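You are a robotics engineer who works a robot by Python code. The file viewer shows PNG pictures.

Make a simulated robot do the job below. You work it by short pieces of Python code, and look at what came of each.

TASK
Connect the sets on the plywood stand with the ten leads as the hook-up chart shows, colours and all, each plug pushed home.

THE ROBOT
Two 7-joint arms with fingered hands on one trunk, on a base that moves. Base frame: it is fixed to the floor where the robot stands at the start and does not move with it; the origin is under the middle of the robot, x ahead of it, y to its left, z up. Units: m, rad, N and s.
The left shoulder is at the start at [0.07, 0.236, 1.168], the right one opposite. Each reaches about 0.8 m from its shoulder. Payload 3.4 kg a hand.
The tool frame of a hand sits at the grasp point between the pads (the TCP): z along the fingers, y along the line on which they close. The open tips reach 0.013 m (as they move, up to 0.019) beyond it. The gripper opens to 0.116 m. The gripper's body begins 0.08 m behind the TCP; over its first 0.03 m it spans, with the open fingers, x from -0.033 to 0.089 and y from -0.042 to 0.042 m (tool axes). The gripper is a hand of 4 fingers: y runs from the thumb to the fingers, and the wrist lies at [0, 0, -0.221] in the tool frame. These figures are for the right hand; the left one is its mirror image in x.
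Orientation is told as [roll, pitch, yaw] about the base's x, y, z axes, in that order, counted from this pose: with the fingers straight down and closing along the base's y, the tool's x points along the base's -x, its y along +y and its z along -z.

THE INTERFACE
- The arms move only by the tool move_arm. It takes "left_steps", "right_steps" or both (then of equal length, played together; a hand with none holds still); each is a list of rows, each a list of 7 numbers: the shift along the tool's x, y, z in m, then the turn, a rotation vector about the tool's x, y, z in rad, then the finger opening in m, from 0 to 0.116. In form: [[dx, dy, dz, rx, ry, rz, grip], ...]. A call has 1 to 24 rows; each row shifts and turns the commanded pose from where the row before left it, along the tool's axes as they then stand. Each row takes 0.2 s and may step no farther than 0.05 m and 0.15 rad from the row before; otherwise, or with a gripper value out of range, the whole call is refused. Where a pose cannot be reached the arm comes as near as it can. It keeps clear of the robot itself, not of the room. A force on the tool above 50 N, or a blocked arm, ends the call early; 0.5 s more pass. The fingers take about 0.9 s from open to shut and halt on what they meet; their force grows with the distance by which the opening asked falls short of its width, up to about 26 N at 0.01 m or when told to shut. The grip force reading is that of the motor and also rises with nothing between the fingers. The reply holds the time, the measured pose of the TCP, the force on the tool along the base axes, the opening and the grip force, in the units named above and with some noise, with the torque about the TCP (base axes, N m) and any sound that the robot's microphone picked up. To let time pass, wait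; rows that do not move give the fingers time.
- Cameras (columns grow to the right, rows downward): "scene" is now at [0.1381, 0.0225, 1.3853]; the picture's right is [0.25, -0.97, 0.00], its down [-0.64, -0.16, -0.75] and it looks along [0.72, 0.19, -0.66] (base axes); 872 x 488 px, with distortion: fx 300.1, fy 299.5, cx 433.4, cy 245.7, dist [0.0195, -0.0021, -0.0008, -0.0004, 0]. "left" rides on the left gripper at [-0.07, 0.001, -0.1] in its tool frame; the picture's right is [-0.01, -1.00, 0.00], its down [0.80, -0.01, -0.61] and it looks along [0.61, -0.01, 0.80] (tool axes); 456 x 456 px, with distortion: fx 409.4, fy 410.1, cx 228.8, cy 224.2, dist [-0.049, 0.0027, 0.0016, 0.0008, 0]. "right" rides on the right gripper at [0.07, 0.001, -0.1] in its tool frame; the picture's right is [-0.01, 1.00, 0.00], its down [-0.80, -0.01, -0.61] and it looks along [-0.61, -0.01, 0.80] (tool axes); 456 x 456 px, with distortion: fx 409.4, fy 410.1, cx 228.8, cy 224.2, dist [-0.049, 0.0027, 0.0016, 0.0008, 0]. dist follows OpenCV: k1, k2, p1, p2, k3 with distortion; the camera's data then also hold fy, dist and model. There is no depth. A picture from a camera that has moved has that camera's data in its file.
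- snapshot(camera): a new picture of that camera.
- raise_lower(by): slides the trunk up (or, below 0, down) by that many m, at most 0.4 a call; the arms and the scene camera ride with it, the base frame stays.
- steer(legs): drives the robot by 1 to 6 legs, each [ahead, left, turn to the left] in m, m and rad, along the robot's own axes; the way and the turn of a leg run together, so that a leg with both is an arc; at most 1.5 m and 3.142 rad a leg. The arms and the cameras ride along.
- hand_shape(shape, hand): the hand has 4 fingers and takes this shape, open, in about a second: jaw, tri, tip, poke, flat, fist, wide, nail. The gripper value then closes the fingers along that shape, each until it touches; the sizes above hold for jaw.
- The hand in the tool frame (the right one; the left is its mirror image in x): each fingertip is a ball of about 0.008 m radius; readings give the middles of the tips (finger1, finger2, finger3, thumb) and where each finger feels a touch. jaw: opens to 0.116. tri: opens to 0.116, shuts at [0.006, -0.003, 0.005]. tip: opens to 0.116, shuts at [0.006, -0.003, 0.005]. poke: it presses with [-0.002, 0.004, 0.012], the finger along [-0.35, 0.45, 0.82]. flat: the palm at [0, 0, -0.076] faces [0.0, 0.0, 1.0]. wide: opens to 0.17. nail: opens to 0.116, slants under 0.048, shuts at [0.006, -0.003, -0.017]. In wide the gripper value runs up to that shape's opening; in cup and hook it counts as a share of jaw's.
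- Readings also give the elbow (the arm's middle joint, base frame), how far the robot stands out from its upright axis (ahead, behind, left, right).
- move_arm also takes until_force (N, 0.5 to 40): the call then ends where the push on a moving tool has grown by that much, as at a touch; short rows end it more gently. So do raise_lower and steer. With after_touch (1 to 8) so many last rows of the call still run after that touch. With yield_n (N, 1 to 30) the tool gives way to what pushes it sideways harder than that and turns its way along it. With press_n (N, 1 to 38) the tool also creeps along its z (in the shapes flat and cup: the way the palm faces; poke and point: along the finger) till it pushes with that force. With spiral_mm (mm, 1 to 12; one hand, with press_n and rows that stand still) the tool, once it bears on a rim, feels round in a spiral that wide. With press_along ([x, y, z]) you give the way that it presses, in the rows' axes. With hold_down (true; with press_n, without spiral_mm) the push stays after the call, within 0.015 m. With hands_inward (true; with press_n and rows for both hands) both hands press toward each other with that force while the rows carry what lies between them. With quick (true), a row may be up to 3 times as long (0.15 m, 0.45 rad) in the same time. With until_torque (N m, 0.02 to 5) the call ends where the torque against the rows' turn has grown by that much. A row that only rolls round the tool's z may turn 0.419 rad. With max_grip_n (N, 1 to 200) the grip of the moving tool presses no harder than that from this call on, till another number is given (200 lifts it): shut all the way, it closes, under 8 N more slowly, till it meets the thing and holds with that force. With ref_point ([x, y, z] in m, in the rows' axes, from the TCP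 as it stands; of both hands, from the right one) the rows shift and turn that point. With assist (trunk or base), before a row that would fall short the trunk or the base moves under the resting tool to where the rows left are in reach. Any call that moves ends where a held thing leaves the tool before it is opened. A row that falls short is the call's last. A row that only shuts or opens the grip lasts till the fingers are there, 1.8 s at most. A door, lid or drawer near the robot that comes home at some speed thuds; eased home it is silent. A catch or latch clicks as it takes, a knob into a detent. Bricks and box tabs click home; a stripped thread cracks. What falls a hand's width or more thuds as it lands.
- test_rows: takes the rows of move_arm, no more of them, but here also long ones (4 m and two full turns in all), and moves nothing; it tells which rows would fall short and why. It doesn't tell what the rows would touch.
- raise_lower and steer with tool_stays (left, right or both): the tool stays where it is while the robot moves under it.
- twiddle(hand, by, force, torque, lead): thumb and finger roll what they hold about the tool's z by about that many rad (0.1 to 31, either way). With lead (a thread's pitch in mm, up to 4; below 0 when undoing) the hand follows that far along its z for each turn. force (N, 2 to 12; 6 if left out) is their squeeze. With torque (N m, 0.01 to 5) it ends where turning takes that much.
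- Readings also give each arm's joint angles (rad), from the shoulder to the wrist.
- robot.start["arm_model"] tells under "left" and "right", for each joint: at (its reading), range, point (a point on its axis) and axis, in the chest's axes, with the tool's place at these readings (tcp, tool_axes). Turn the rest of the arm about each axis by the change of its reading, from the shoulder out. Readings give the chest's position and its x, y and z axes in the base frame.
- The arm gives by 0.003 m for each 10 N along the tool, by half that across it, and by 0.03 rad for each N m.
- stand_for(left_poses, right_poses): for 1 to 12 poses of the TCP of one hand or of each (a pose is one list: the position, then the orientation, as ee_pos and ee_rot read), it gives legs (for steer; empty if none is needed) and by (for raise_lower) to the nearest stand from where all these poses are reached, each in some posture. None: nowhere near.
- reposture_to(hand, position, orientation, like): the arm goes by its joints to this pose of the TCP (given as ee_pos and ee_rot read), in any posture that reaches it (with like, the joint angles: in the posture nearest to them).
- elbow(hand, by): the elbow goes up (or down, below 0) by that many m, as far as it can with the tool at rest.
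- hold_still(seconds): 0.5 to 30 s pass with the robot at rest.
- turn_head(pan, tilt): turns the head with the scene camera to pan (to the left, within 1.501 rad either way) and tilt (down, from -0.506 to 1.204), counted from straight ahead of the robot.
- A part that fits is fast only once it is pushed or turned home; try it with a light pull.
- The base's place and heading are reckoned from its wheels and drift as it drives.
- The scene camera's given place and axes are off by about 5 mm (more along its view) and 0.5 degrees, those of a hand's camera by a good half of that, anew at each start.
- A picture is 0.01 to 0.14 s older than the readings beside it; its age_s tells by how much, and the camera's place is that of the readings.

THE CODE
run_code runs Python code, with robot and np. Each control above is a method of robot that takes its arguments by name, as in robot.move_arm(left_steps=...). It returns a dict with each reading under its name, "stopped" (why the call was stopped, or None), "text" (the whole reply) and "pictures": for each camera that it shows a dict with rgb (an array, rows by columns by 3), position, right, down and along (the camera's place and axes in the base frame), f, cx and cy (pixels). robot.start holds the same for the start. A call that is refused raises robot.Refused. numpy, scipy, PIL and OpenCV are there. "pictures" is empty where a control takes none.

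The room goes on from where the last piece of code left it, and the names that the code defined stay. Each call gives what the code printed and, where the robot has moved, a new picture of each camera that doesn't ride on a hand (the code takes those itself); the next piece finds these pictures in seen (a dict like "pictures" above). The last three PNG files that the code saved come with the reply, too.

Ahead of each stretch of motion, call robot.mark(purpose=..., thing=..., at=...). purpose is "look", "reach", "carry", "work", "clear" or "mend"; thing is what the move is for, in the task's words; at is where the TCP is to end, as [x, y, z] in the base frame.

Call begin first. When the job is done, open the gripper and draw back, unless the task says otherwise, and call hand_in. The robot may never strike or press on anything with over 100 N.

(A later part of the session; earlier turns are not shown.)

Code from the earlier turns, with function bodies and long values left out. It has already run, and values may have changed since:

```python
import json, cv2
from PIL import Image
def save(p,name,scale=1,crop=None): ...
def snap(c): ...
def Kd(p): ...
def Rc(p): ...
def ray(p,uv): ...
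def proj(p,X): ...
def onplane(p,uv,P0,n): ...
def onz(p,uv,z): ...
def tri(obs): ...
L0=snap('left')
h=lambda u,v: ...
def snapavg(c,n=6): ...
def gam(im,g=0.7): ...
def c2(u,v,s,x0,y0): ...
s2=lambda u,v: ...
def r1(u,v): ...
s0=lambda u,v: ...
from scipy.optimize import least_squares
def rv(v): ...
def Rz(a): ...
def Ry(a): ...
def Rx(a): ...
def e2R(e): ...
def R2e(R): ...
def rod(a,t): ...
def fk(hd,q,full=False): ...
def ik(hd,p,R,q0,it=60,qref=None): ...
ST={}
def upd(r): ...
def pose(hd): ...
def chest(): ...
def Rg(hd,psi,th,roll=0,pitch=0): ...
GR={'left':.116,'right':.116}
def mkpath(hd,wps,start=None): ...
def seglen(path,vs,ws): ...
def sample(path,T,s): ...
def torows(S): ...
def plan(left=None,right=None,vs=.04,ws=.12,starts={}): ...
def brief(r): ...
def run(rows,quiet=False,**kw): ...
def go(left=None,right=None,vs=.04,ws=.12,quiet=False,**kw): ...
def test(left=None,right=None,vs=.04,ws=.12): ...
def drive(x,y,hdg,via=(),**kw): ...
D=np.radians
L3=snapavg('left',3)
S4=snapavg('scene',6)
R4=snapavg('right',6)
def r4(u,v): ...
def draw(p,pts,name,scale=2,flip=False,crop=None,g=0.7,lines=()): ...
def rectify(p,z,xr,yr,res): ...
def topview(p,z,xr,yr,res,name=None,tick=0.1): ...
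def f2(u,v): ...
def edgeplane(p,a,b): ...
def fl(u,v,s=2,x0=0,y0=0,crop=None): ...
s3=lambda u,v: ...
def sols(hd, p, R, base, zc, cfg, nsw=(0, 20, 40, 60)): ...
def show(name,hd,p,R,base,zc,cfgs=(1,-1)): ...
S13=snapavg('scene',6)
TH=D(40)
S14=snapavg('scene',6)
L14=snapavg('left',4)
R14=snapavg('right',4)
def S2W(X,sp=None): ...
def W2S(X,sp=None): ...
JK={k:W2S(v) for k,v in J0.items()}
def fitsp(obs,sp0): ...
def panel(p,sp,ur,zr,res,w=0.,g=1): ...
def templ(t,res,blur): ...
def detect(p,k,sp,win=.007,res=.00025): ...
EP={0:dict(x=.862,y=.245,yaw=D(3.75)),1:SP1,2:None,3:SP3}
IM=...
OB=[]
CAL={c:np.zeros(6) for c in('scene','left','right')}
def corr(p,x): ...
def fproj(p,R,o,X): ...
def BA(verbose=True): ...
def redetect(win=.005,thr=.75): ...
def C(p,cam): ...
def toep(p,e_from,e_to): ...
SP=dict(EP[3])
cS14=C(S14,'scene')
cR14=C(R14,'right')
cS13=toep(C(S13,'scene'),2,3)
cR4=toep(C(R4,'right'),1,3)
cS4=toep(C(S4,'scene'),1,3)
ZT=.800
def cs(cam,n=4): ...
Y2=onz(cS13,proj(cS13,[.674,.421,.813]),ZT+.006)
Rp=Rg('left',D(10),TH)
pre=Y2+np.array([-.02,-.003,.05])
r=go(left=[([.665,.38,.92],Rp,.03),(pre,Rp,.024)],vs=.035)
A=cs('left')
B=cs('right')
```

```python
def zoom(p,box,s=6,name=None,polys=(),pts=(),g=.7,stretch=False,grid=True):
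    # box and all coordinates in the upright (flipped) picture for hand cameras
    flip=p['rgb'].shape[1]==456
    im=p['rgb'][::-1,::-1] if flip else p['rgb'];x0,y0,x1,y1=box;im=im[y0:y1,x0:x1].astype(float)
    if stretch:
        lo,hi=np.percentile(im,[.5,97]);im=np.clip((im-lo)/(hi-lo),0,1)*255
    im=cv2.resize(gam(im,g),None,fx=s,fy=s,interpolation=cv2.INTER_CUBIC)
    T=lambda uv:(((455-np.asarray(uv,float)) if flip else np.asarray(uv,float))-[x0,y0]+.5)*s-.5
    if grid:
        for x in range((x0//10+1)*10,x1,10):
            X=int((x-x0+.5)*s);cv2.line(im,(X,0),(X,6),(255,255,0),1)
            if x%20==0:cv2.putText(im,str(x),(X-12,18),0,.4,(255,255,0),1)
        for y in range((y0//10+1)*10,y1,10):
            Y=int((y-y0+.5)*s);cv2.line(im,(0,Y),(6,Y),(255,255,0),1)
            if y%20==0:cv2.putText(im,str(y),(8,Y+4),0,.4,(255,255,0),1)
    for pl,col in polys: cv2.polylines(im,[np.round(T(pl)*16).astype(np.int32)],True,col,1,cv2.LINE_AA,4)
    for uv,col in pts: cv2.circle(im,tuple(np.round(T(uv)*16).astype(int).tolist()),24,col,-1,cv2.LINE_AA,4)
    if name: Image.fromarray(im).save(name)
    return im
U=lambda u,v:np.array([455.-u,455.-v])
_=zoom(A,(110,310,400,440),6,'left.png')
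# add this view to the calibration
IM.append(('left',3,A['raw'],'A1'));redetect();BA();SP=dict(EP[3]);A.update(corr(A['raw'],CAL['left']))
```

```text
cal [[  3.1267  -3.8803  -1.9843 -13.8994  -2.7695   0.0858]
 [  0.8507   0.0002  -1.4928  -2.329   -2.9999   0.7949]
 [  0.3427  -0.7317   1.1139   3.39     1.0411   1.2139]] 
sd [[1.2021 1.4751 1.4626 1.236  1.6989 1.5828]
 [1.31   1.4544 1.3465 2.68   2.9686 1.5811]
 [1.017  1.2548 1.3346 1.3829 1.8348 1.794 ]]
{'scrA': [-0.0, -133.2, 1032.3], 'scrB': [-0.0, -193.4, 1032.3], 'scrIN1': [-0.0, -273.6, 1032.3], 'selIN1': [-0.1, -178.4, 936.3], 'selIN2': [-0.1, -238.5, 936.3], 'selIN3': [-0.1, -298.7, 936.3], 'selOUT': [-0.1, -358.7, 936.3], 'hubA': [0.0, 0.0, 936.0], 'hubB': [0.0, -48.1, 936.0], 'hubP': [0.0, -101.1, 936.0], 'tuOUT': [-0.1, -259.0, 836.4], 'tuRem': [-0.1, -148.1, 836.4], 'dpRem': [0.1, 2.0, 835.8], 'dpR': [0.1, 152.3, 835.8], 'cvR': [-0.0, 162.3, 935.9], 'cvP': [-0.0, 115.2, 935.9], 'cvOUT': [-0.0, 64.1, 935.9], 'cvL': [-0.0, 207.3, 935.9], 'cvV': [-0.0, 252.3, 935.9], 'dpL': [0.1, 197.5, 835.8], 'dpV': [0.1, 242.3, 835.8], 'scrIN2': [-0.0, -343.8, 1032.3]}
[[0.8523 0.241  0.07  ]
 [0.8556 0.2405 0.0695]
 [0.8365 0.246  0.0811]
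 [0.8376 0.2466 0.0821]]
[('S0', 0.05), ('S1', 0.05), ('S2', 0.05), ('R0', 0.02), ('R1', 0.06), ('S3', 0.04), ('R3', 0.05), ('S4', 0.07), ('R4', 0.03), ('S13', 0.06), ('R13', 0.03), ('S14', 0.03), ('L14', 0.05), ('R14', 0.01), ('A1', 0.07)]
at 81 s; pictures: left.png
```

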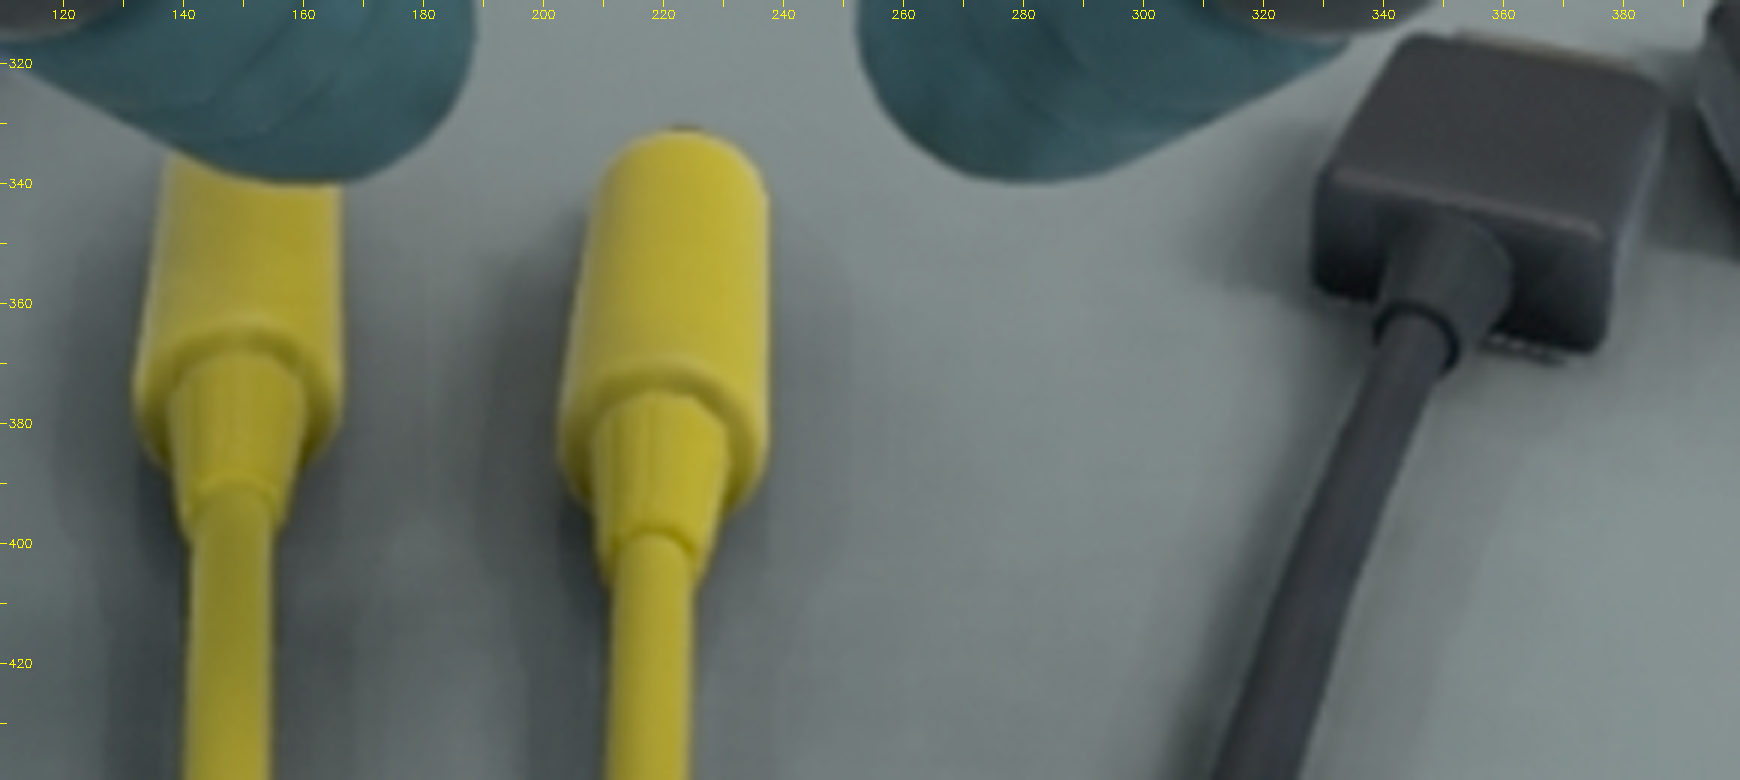

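```python
# plug frame: origin at the middle of the housing's rear face, x toward the pin
DIM=dict(rca=dict(L=.029,R=.0062,r0=.004,r1=.0027,Lr=.010,rp=.0027,Lp=.010),
 green=dict(L=.028,R=.005,r0=.0035,r1=.0025,Lr=.010,rp=.0018,Lp=.012),
 hdmi=dict(L=.028,W=.0105,H=.0052,r0=.0038,r1=.0026,Lr=.010,wp=.007,hp=.0023,Lp=.009),
 usb=dict(L=.028,W=.009,H=.005,r0=.0038,r1=.0026,Lr=.010,wp=.006,hp=.0023,Lp=.010))
def circ(x,r,n=40):
    a=np.linspace(0,2*np.pi,n,endpoint=False);return np.c_[np.full(n,x),r*np.cos(a),r*np.sin(a)]
def rrect(x,w,hh,c):
    a=np.linspace(0,np.pi/2,5);o=[]
    for k,(sy,sz) in enumerate([(1,1),(-1,1),(-1,-1),(1,-1)]):
        b=a+k*np.pi/2;o.append(np.c_[np.full(5,x),sy*(w-c)+c*np.cos(b),sz*(hh-c)+c*np.sin(b)])
    return np.vstack(o)
def parts(d):
    L=d['L'];b=.001
    if 'R' in d:
        sec=lambda x,i:circ(x,d['R']-i);pin=np.vstack([circ(L,d['rp']),circ(L+d['Lp']-.001,d['rp']),circ(L+d['Lp'],d['rp']-.001)])
    else:
        sec=lambda x,i:rrect(x,d['W']-i,d['H']-i,max(.0013-i,.0003));pin=np.vstack([rrect(x,d['wp'],d['hp'],.0004) for x in(L,L+d['Lp'])])
    hs=np.vstack([sec(0,b),sec(.3*b,.3*b),sec(b,0),sec(L-b,0),sec(L-.3*b,.3*b),sec(L,b)])
    return hs,np.vstack([circ(0,d['r0']),circ(-d['Lr'],d['r1'])]),pin,sec(.3*b,.3*b),circ(-d['Lr'],d['r1'])
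def P2(p,X): return fproj(p,Rc(p),np.array(p['position']),np.atleast_2d(X))
def hull(uv): return uv[cv2.convexHull(uv.astype(np.float32),returnPoints=False).ravel()]
def Rypr(y,pt=0,rl=0): return Rz(y)@Ry(pt)@Rx(rl)
def wire(p,d,X,R):
    ps=parts(d);cols=[(255,0,255),(0,255,255),(255,60,0),(255,0,255),(0,255,255)]
    return [(hull(P2(p,v@R.T+X)),c) for v,c in zip(ps,cols)]
def fingermask(p):
    m=np.zeros(p['rgb'].shape[:2],np.uint8)
    if 'tips' not in p: return m
    o,R=p['tcp']
    for t in p['tips']:
        t=np.array(t);k=np.array([t[0],np.sign(t[1])*.05,-.03])
        for a in np.linspace(0,1,12):
            X=o+R@(t+(k-t)*a);z=(X-p['position'])@p['along'];uv=P2(p,X)[0]
            cv2.circle(m,tuple(np.round(uv).astype(int).tolist()),int(p['f']*(.0088+.002*a)/z)+1,1,-1)
    return m
from scipy.ndimage import map_coordinates
def edgefit(views,dim,mk,x0,sig,wins=(5,4,3,2,2,1.5),usepin=False,userel=True,verbose=True):
    # mk(x,p)->(dims,X,R); silhouette edges of housing and neck are matched to colour gradients
    x=np.array(x0,float);x0=x.copy();sig=np.array(sig,float)
    ims=[cv2.GaussianBlur(np.sqrt(p['rgb'].astype(np.float32)+4)*16,(0,0),.6) for p in views];fm=[fingermask(p) for p in views]
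    for win in wins:
        M=[]
        for p,im,m in zip(views,ims,fm):
            d,X,R=mk(x,p);ps=parts(d);uvs=[P2(p,v@R.T+X) for v in ps[:3]];hs=[hull(u).astype(np.float32) for u in uvs]
            front=(np.array(p['position'])-X)@R[:,0]>d['L']
            for k in range(3):
                if (k==2 and not usepin) or (k==1 and not userel): continue
                idx=cv2.convexHull(uvs[k].astype(np.float32),returnPoints=False).ravel();c=uvs[k][idx].mean(0);acc=0
                for i,j in zip(idx,np.roll(idx,-1)):
                    e=uvs[k][j]-uvs[k][i];l=np.linalg.norm(e)
                    if l<1e-6: continue
                    n=np.array([e[1],-e[0]])/l
                    if n@(uvs[k][i]-c)<0:n=-n
                    for s in np.arange(acc,l,1.5):
                        a=s/l;q=uvs[k][i]+a*e
                        if not(6<q[0]<im.shape[1]-6 and 6<q[1]<im.shape[0]-6) or m[int(round(q[1]+n[1]*1.5)),int(round(q[0]+n[0]*1.5))]: continue
                        if any(cv2.pointPolygonTest(hs[o],(float(q[0]),float(q[1])),True)>-1 for o in range(3) if o!=k and (o!=2 or usepin or front)): continue
                        lp=ps[k][i]*(1-a)+ps[k][j]*a
                        if k==1 and lp[0]<-d['Lr']+.0005: continue
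                        ts=np.arange(-win-.5,win+.51,.25);pp=q+ts[:,None]*n
                        pr=np.stack([map_coordinates(im[...,ch],[pp[:,1],pp[:,0]],order=1) for ch in range(3)],1)
                        g=np.linalg.norm(pr[4:]-pr[:-4],axis=1);t=ts[2:-2];b=(g*np.exp(-.25*(t/win)**2)).argmax()
                        if b==0 or b==len(g)-1 or g[b]<2.5: continue
                        den=g[b-1]-2*g[b]+g[b+1];tt=t[b]+(.125*(g[b-1]-g[b+1])/den if den<0 else 0)
                        M.append((p,k,i,j,a,n,q+np.clip(tt,-win,win)*n,min(1,g[b]/12)))
                    acc=(acc-l)%1.5
        def f(x):
            out=[]
            for p in views:
                d,X,R=mk(x,p);ps=parts(d);uvs=[P2(p,v@R.T+X) for v in ps[:3]]
                out+=[w*n@(uvs[k][i]*(1-a)+uvs[k][j]*a-q)/.5 for (pp,k,i,j,a,n,q,w) in M if pp is p]
            return np.r_[out,(x-x0)/sig]
        s=least_squares(f,x,x_scale=sig,loss='cauchy',f_scale=1.5);x=s.x
    r=s.fun[:-len(x)]*.5
    if verbose: print('edges',len(M),'median |r| %.2f'%np.median(abs(r)),'outl %.2f'%np.mean(abs(r)>1),'sd',np.sqrt(np.diag(np.linalg.pinv(s.jac.T@s.jac)))*1e3)
    return x,M
A['tips']=ST['left_fingertips']
X0=onz(A,U(220,382),ZT+.0062);print(X0)
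def mk(x,p):
    d=dict(DIM['rca'],L=x[3],R=x[4],r0=x[5],r1=x[6]);return d,np.array([x[0],x[1],ZT+x[4]]),Rypr(x[2])
x,M=edgefit([A],None,mk,[X0[0],X0[1],D(9),.029,.0062,.004,.0027],[.004,.004,.2,.004,.001,.001,.001]);print(x,np.degrees(x[2]))
_=zoom(A,(170,310,280,430),8,'left.png',wire(A,*mk(x,A)),[(m[6],(255,0,0)) for m in M[::3]])
```

```text
[0.6634 0.423  0.8062]
edges 103 median |r| 0.21 outl 0.07 sd [0.2197 0.0469 2.3401 0.3138 0.027  0.476  0.1549]
[0.6633 0.4231 0.143  0.0272 0.006  0.004  0.0031] 8.190856303031277
at 81 s; pictures: left.png
```

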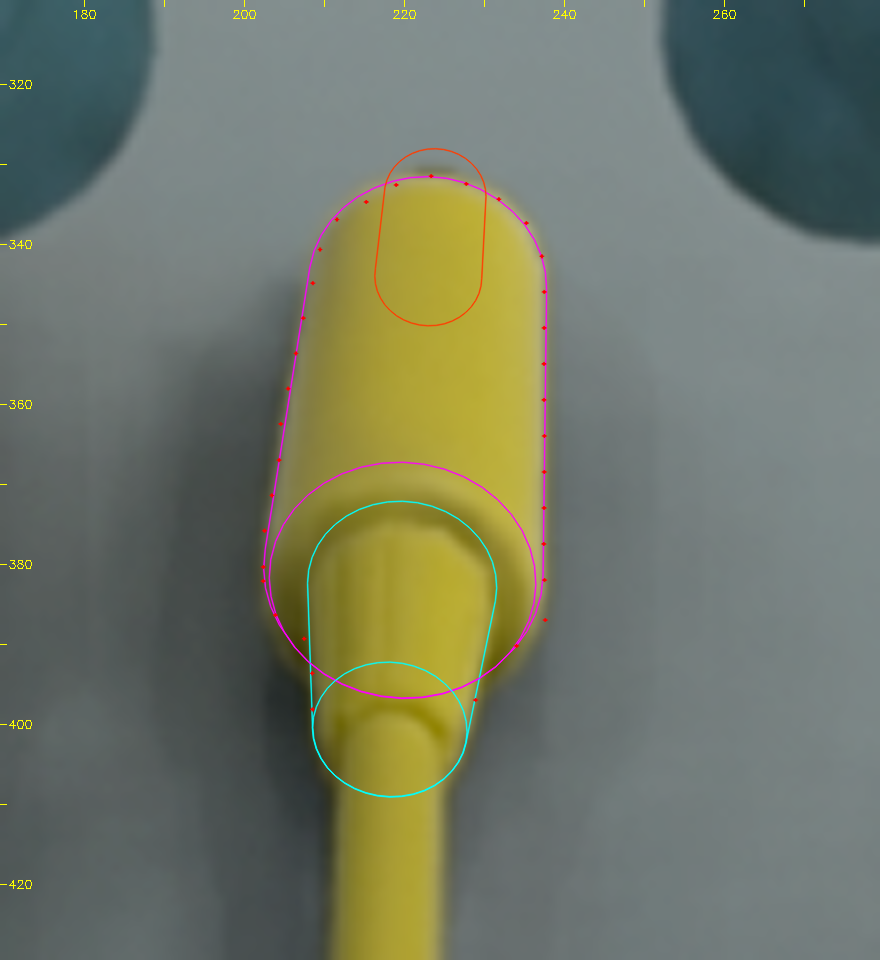

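```python
DIM['rca'].update(L=.028,R=.006,r0=.0039,r1=.0025,Lr=.011,Lp=.009)
TH=D(53)
GT={'left':np.array([-.019,0,.0045]),'right':np.array([.019,0,.0045])}
def G2T(hd,G,R): return np.array(G)-R@GT[hd]
def Gnow(hd):
    p,R=pose(hd);return p+R@GT[hd]
def cs(cam,n=4):
    p=snapavg(cam,n);q=corr(p,CAL[cam]);q['raw']=p;q['cam']=cam
    if cam!='scene':
        q['tcp']=pose(cam);q['tips']=ST[cam+'_fingertips']
    return q
psi=D(8.2);ax=Rz(psi)[:,0];lat=Rz(psi)[:,1]
rear=np.array([.6624,.4230,ZT+.006]);Rp=Rg('left',psi,TH)
G=rear-ax*.0065-lat*.0015;G[2]=ZT+.008
robot.mark(purpose='reach',thing='yellow lead, first plug',at=G2T('left',G,Rp).tolist())
r=go(left=[(G2T('left',G+[0,0,.016],Rp),Rp,.015)],vs=.012,ws=.08)
print(Gnow('left'),G,r['left_fingertips'])
A2=cs('left');_=zoom(A2,(100,220,360,456),4,'left.png',wire(A2,DIM['rca'],rear,Rypr(psi)))
```

```text
t=82.9 stopped=None
 l p=[0.663, 0.4203, 0.8426] e=[-0.001, 0.921, -3.002] F=[0.0, -0.1, -0.2] gap=0.0148 gf=0.0 elb=[0.3637, 0.4338, 1.2538] q=[0.35, 1.45, -1.5, 1.66, -1.02, -0.59, 1.07]
 r p=[0.788, -0.2621, 0.9211] e=[0.003, -0.524, 1.657] F=[0.8, -0.2, 0.0] gap=0.1159 gf=0.2 elb=[0.5356, -0.4876, 1.2173] q=[1.1, 0.81, -1.48, 1.28, 1.87, -1.08, -2.95]
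  >> left joints allow a turn about the tool's z of: [4.014, -1.92]
[0.6552 0.4192 0.8247] [0.6562 0.4206 0.808 ] [[-0.0187, 0.0153, 0.0052], [0.0189, 0.0147, 0.0035], [0.0191, -0.0157, 0.004], [-0.0191, -0.016, 0.0056]]
at 83 s; pictures: scene, left.png
```

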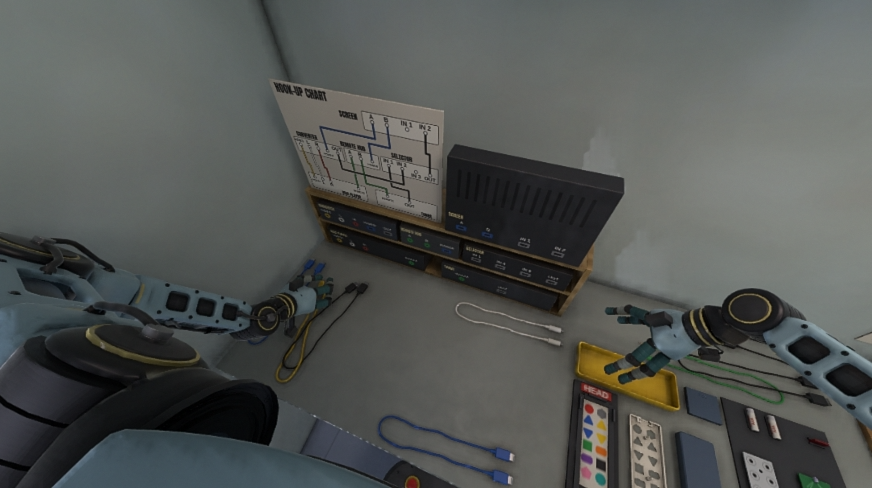

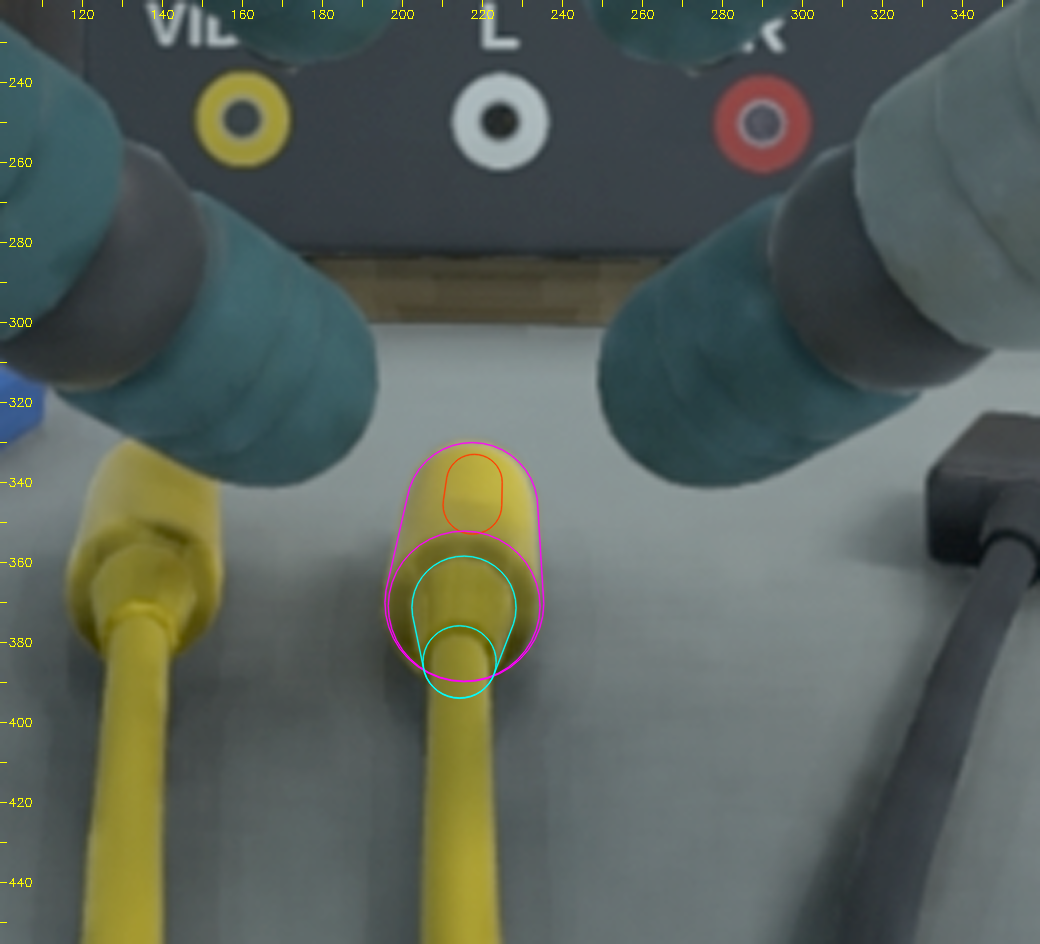

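```python
print(455-proj(A2,Gnow('left')))
r=go(left=[(G2T('left',G+[0,0,-.0015],Rp),Rp,.015)],vs=.005,until_force=2.5)
print(Gnow('left'),r['left_wrist_torque'])
A3=cs('left');a=zoom(A3,(100,220,360,456),3,None,wire(A3,DIM['rca'],rear,Rypr(psi)));Image.fromarray(a).save('left.png')
```

```text
[224.9034 314.3071]
t=84.8 stopped=stopped in row 5 (left hand): the force on the tool changed by as much as was asked; the commanded pose now lies on the row's line, as far along as the tool got
 l p=[0.6641, 0.4217, 0.8271] e=[-0.006, 0.928, -3.004] F=[-0.2, 0.4, 0.1] gap=0.0164 gf=0.0 elb=[0.3665, 0.4262, 1.2377] q=[0.33, 1.4, -1.5, 1.6, -1.07, -0.6, 1.11]
 r p=[0.788, -0.262, 0.9211] e=[0.003, -0.524, 1.657] F=[-0.6, -0.4, -0.1] gap=0.1159 gf=0.1 elb=[0.5356, -0.4876, 1.2173] q=[1.1, 0.81, -1.48, 1.28, 1.87, -1.08, -2.95]
  >> left joints allow a turn about the tool's z of: [4.189, -1.92] | stopped in row 5 (left hand): the force on the tool changed by as much as was asked; the commanded pose now lies on the row's line, as far along as the tool got
[0.6564 0.4207 0.8092] [-0.02, 0.03, 0.0]
at 85 s; pictures: scene, left.png
```

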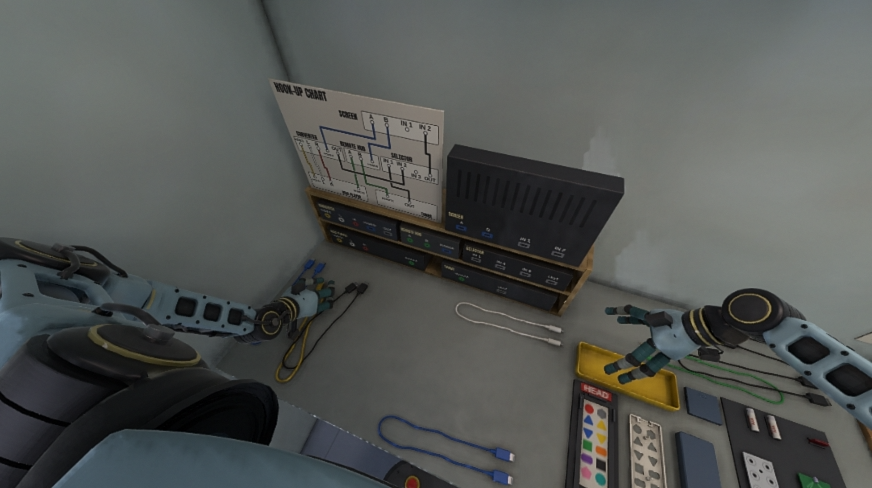

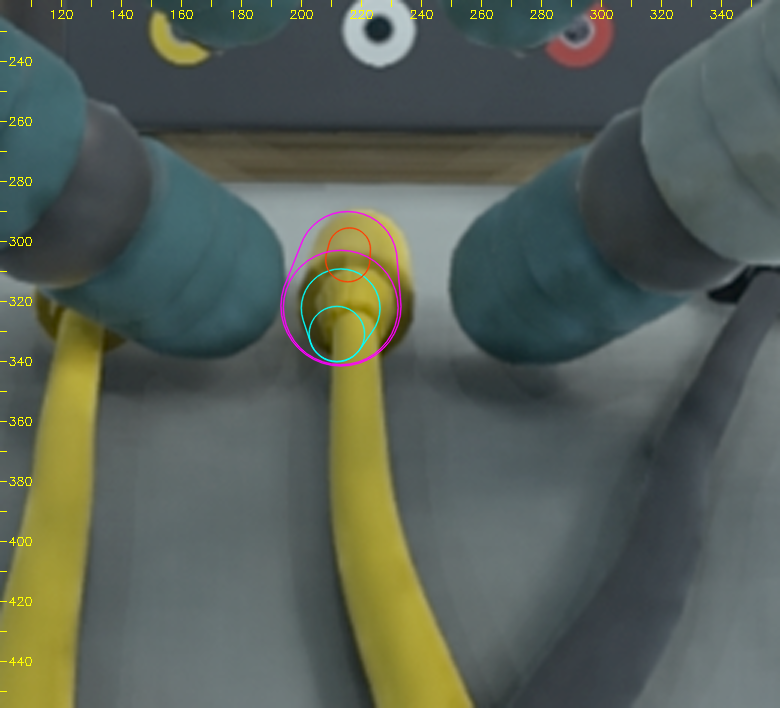

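```python
def rel(hd,dw=(0,0,0),drot=(0,0,0),g=None,n=1):
    # rows for a shift and turn given in base axes, from the commanded pose
    R=pose(hd)[1];g=GR[hd] if g is None else g;rows=[];w=R.T@np.array(drot,float)/n
    for i in range(n):
        rows.append(list(map(float,np.r_[R.T@np.array(dw,float)/n,w,g])));R=R@rv(w)
    return rows
r=run({'left':rel('left',[0,0,-.001],g=0.008)+rel('left',g=0)},max_grip_n=200)
print(r['left_fingertips'])
A4=cs('left')
robot.mark(purpose='carry',thing='yellow lead, first plug to disc player VIDEO',at=S2W(JK['dpV']+[-.05,0,.02]).tolist())
r=run({'left':rel('left',[0,0,.008])+rel('left',[.01,0,.02],n=2)})
A5=cs('left');B=cs('right')
Image.fromarray(np.hstack([zoom(A4,(130,240,310,420),4),zoom(A5,(130,240,310,420),4)])).save('left.png')
draw(B,[],'right.png',6,flip=True,crop=(170,290,350,400))
```

```text
t=86.4 stopped=None
 l p=[0.6637, 0.4218, 0.8267] e=[-0.007, 0.928, -3.005] F=[0.4, -1.2, 2.1] gap=0.0067 gf=4.7 elb=[0.3665, 0.4262, 1.2377] q=[0.33, 1.39, -1.5, 1.59, -1.07, -0.61, 1.11]
 r p=[0.7878, -0.2623, 0.9212] e=[0.003, -0.524, 1.657] F=[-0.1, -0.8, -0.3] gap=0.1159 gf=0.0 elb=[0.5356, -0.4876, 1.2173] q=[1.1, 0.81, -1.48, 1.27, 1.87, -1.08, -2.95]
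  >> left_touch: [[-0.0212, 0.002, 0.0063], -, -, [-0.0199, -0.0031, 0.0063]] | left joints allow a turn about the tool's z of: [4.189, -1.92]
[[-0.0189, 0.0064, 0.003], [0.0186, 0.0057, 0.0035], [0.0185, -0.007, 0.0034], [-0.0183, -0.0097, 0.003]]
t=87.5 stopped=stopped in row 3 (left hand): the held thing left the tool; the commanded pose is now the measured one
 l p=[0.667, 0.4217, 0.8408] e=[-0.006, 0.928, -3.004] F=[0.3, 0.7, 0.0] gap=0.0000 gf=11.1 elb=[0.3624, 0.4302, 1.2501] q=[0.34, 1.44, -1.48, 1.65, -1.03, -0.59, 1.08]
 r p=[0.788, -0.262, 0.9212] e=[0.003, -0.524, 1.657] F=[0.2, 0.4, 0.2] gap=0.1159 gf=0.1 elb=[0.5356, -0.4876, 1.2173] q=[1.1, 0.81, -1.48, 1.28, 1.87, -1.08, -2.95]
  >> left joints allow a turn about the tool's z of: [4.014, -1.92] | stopped in row 3 (left hand): the held thing left the tool; the commanded pose is now the measured one
at 88 s; pictures: scene, left.png, right.png
```

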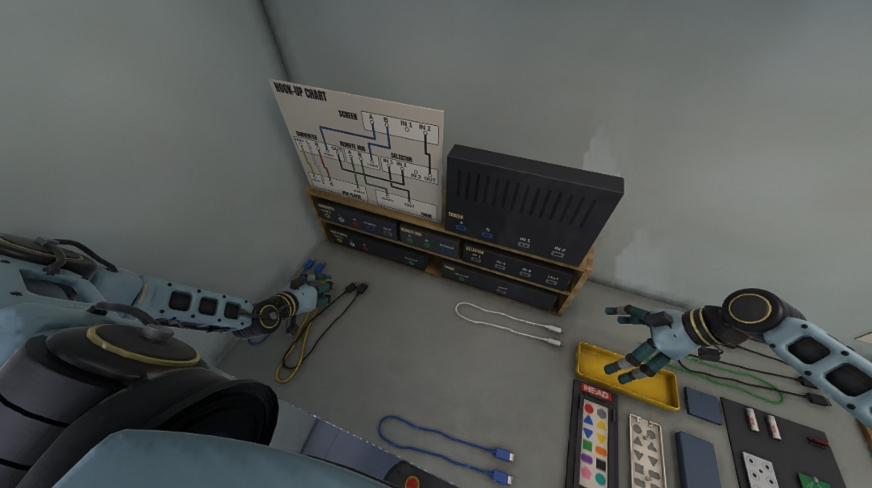

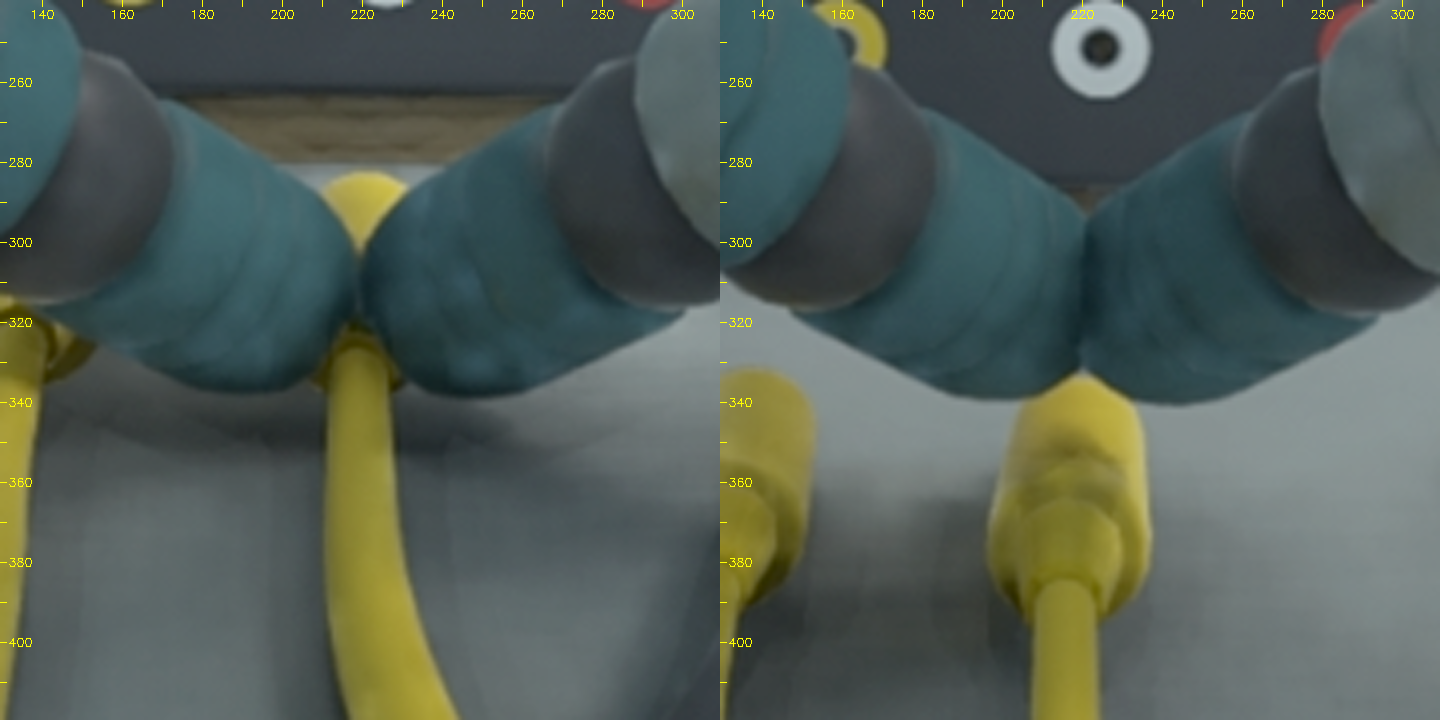

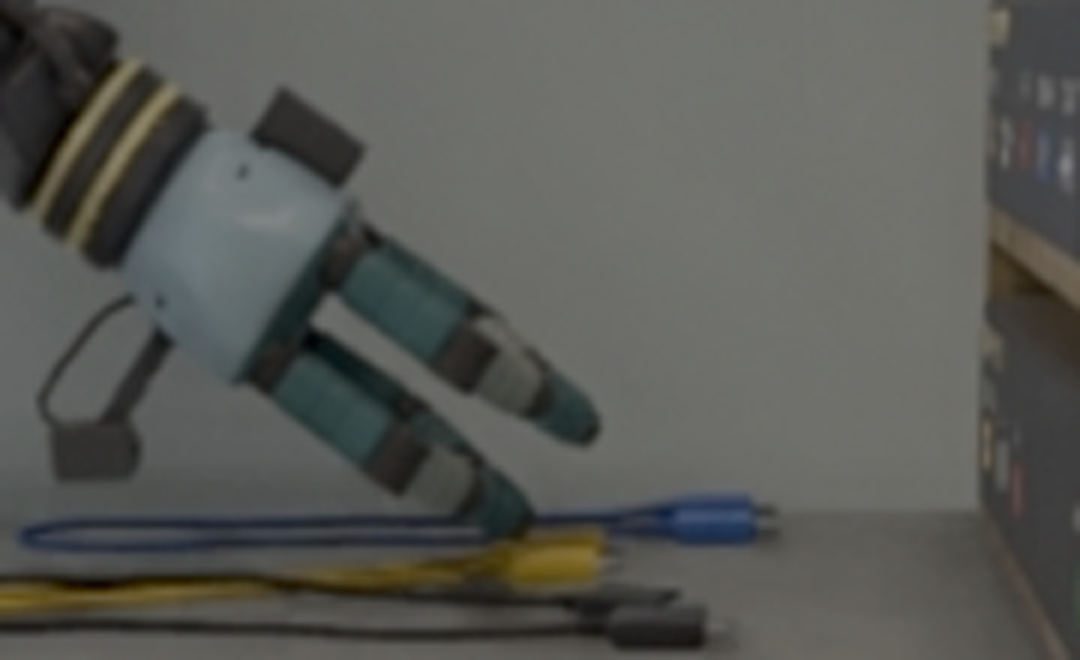

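```python
robot.mark(purpose='mend',thing='yellow lead, first plug',at=[0.667,0.4217,0.845])
r=upd(robot.hand_shape(shape='nail',hand='left'));GR['left']=.116
for g in(.045,.03,.02,.014):
    r=run({'left':rel('left',g=g)},quiet=True);t=np.array(r['left_fingertips']);print(g,r['left_finger_gap'],np.abs(t[:,:2]).mean(0),t[:,2].mean())
A=cs('left');B=cs('right')
zoom(A,(0,100,456,456),3,'left.png')
draw(B,[],'right.png',6,flip=True,crop=(170,290,350,400))
```

```text
0.045 0.0454 [0.0194 0.027 ] -0.014175
0.03 0.0304 [0.0189 0.0229] -0.017425
0.02 0.0199 [0.0189 0.0166] -0.018425
0.014 0.014 [0.0193 0.015 ] -0.016975000000000004
at 94 s; pictures: scene, left.png, right.png
```

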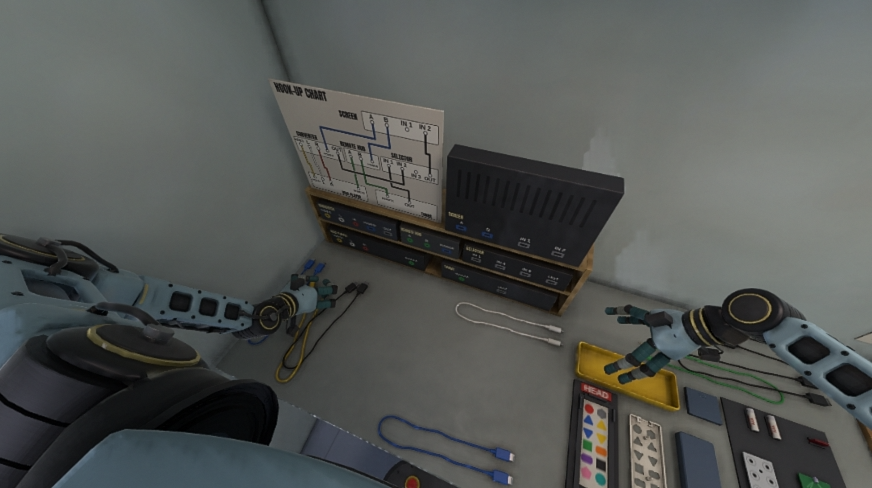

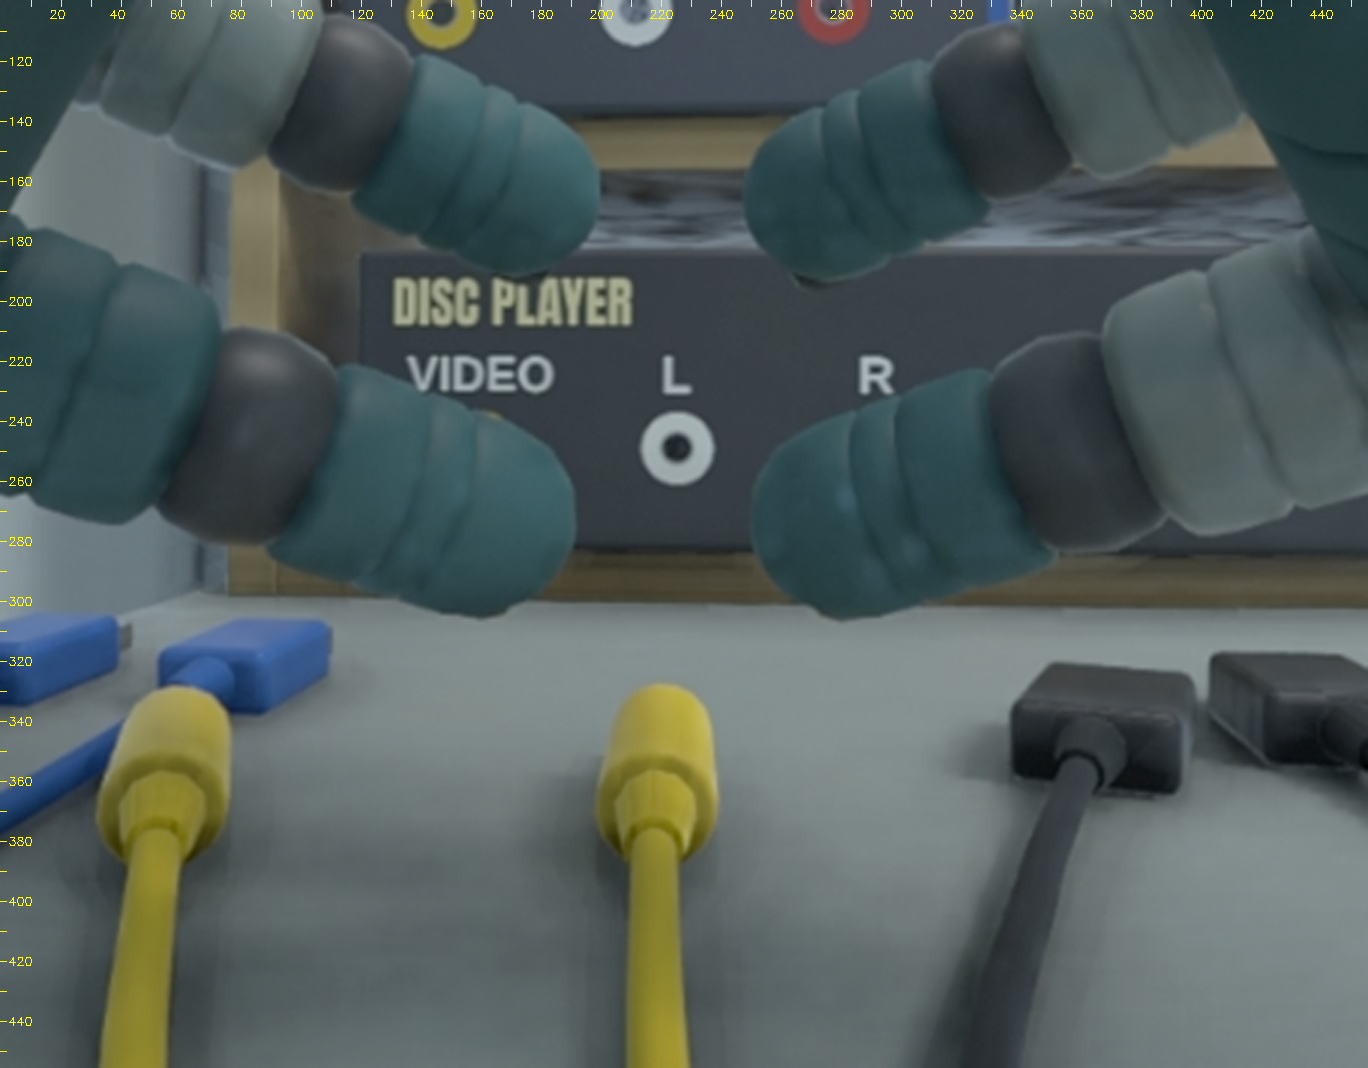

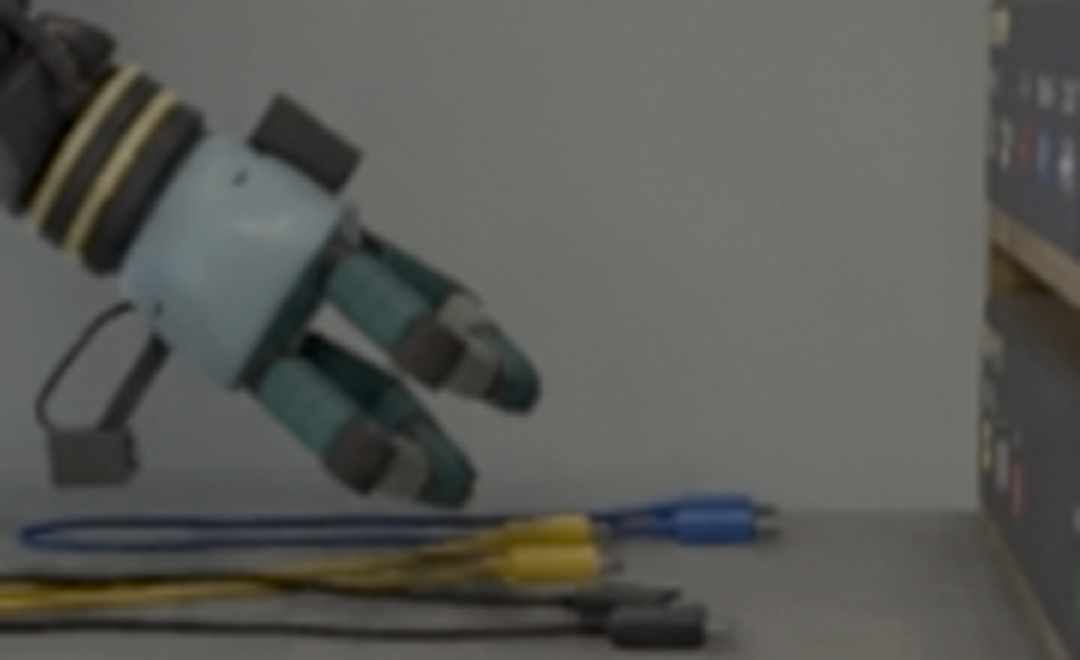

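```python
TH=D(70)
def Rf(hd,psi,th=None,roll=0,pitch=0): return Rg(hd,psi,TH if th is None else th,roll,pitch)@Rz(np.pi)
GT={'left':np.array([.019,0,.004]),'right':np.array([-.019,0,.004])}
def zoom(p,box,s=6,name=None,polys=(),pts=(),g=.7,stretch=False,grid=True):
    im=p['rgb'];x0,y0,x1,y1=[int(v) for v in box];x0=max(x0,0);y0=max(y0,0);im=im[y0:y1,x0:x1].astype(float)
    if stretch:
        lo,hi=np.percentile(im,[.5,stretch if stretch>1 else 97]);im=np.clip((im-lo)/(hi-lo),0,1)*255
    im=cv2.resize(gam(im,g),None,fx=s,fy=s,interpolation=cv2.INTER_CUBIC)
    T=lambda uv:(np.asarray(uv,float)-[x0,y0]+.5)*s-.5
    if grid:
        st=20 if s>=3 else 40
        for x in range((x0//10+1)*10,x1,10):
            X=int((x-x0+.5)*s);cv2.line(im,(X,0),(X,6),(255,255,0),1)
            if x%st==0:cv2.putText(im,str(x),(X-12,18),0,.4,(255,255,0),1)
        for y in range((y0//10+1)*10,y1,10):
            Y=int((y-y0+.5)*s);cv2.line(im,(0,Y),(6,Y),(255,255,0),1)
            if y%st==0:cv2.putText(im,str(y),(8,Y+4),0,.4,(255,255,0),1)
    for pl,col in polys: cv2.polylines(im,[np.round(np.clip(T(pl),-9e3,9e3)*16).astype(np.int32)],True,col,1,cv2.LINE_AA,4)
    for uv,col in pts: cv2.circle(im,tuple(np.round(np.clip(T(uv),-9e3,9e3)*16).astype(int).tolist()),24,col,-1,cv2.LINE_AA,4)
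    if name: Image.fromarray(im).save(name)
    return im
def mk(x,p): return DIM['rca'],np.array([x[0],x[1],ZT+.006]),Rypr(x[2])
X0=onz(A,U(218.5,372),ZT+.006);x,M=edgefit([A],None,mk,[X0[0],X0[1],D(8)],[.004,.004,.2]);print(x,np.degrees(x[2]))
rear=np.array([x[0],x[1],ZT+.006]);psi=x[2];Rp=Rf('left',psi)
Rm=Rg('left',psi,D(60))
G=rear+Rz(psi)[:,0]*.004
W=[([.665,.40,.90],Rg('left',psi,D(55))@Rz(.3),.03),([.67,.37,.93],Rm@Rz(1.6),.025),([.665,.40,.90],Rg('left',psi,D(67))@Rz(2.9),.022),(G2T('left',G+[-.012,0,.035],Rp),Rp,.02)]
test(left=W,ws=.14)
```

```text
edges 96 median |r| 0.66 outl 0.27 sd [0.2139 0.064  4.6254]
[0.6613 0.4217 0.1416] 8.114665862504124
24 rows: every row is in reach
left fingertips at the last pose, as now bent (base frame): [[0.645, 0.436, 0.884], [0.632, 0.435, 0.848], [0.636, 0.405, 0.848], [0.649, 0.407, 0.884]]
at 94 s; pictures: scene
```

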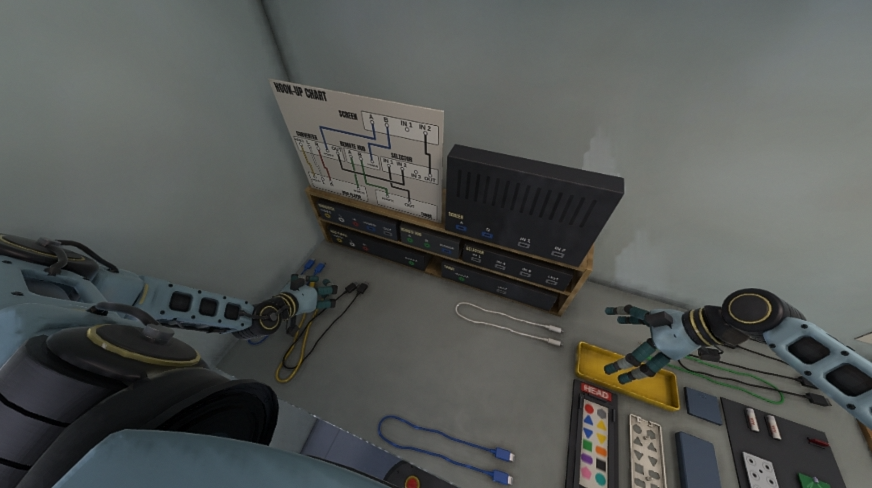

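```python
robot.mark(purpose='mend',thing='yellow lead, first plug',at=G2T('left',G,Rp).tolist())
r=go(left=[(W[0][0],W[0][1],.03),(W[1][0],W[1][1],.06),([.665,.39,.91],Rp,.10)],ws=.14)
r=upd(robot.hand_shape(shape='jaw',hand='left'));GR['left']=.116
r=go(left=[(G2T('left',G+[-.008,0,.03],Rp),Rp,.02)],vs=.012)
A=cs('left');B=cs('right')
_=zoom(A,(0,0,456,456),2,'left.png',wire(A,DIM['rca'],rear,Rypr(psi)))
draw(B,[],'right.png',6,flip=True,crop=(170,290,350,420))
```

```text
t=99.2 stopped=None
 l p=[0.6656, 0.3902, 0.9098] e=[0.007, -1.223, 0.131] F=[0.4, 0.4, 0.5] gap=0.1007 gf=0.0 elb=[0.3559, 0.433, 1.2648] q=[0.21, 1.5, -1.43, 1.83, -1.17, -0.97, -2.04]
 r p=[0.788, -0.2622, 0.9211] e=[0.003, -0.524, 1.657] F=[-0.4, 0.6, -0.3] gap=0.1159 gf=0.1 elb=[0.5356, -0.4876, 1.2173] q=[1.1, 0.81, -1.48, 1.27, 1.87, -1.08, -2.95]
  >> left joints allow a turn about the tool's z of: [0.873, -5.061]
t=102.3 stopped=None
 l p=[0.66, 0.4237, 0.8547] e=[0.005, -1.222, 0.141] F=[-0.1, 0.4, 0.4] gap=0.0216 gf=0.0 elb=[0.365, 0.4213, 1.2215] q=[0.26, 1.33, -1.54, 1.52, -1.28, -0.98, -1.85]
 r p=[0.7881, -0.2621, 0.921] e=[0.003, -0.524, 1.657] F=[0.2, -0.5, -0.9] gap=0.1159 gf=0.0 elb=[0.5356, -0.4823, 1.2183] q=[1.1, 0.8, -1.48, 1.27, 1.87, -1.08, -2.95]
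  >> left joints allow a turn about the tool's z of: [1.047, -4.887]
at 102 s; pictures: scene, left.png, right.png
```

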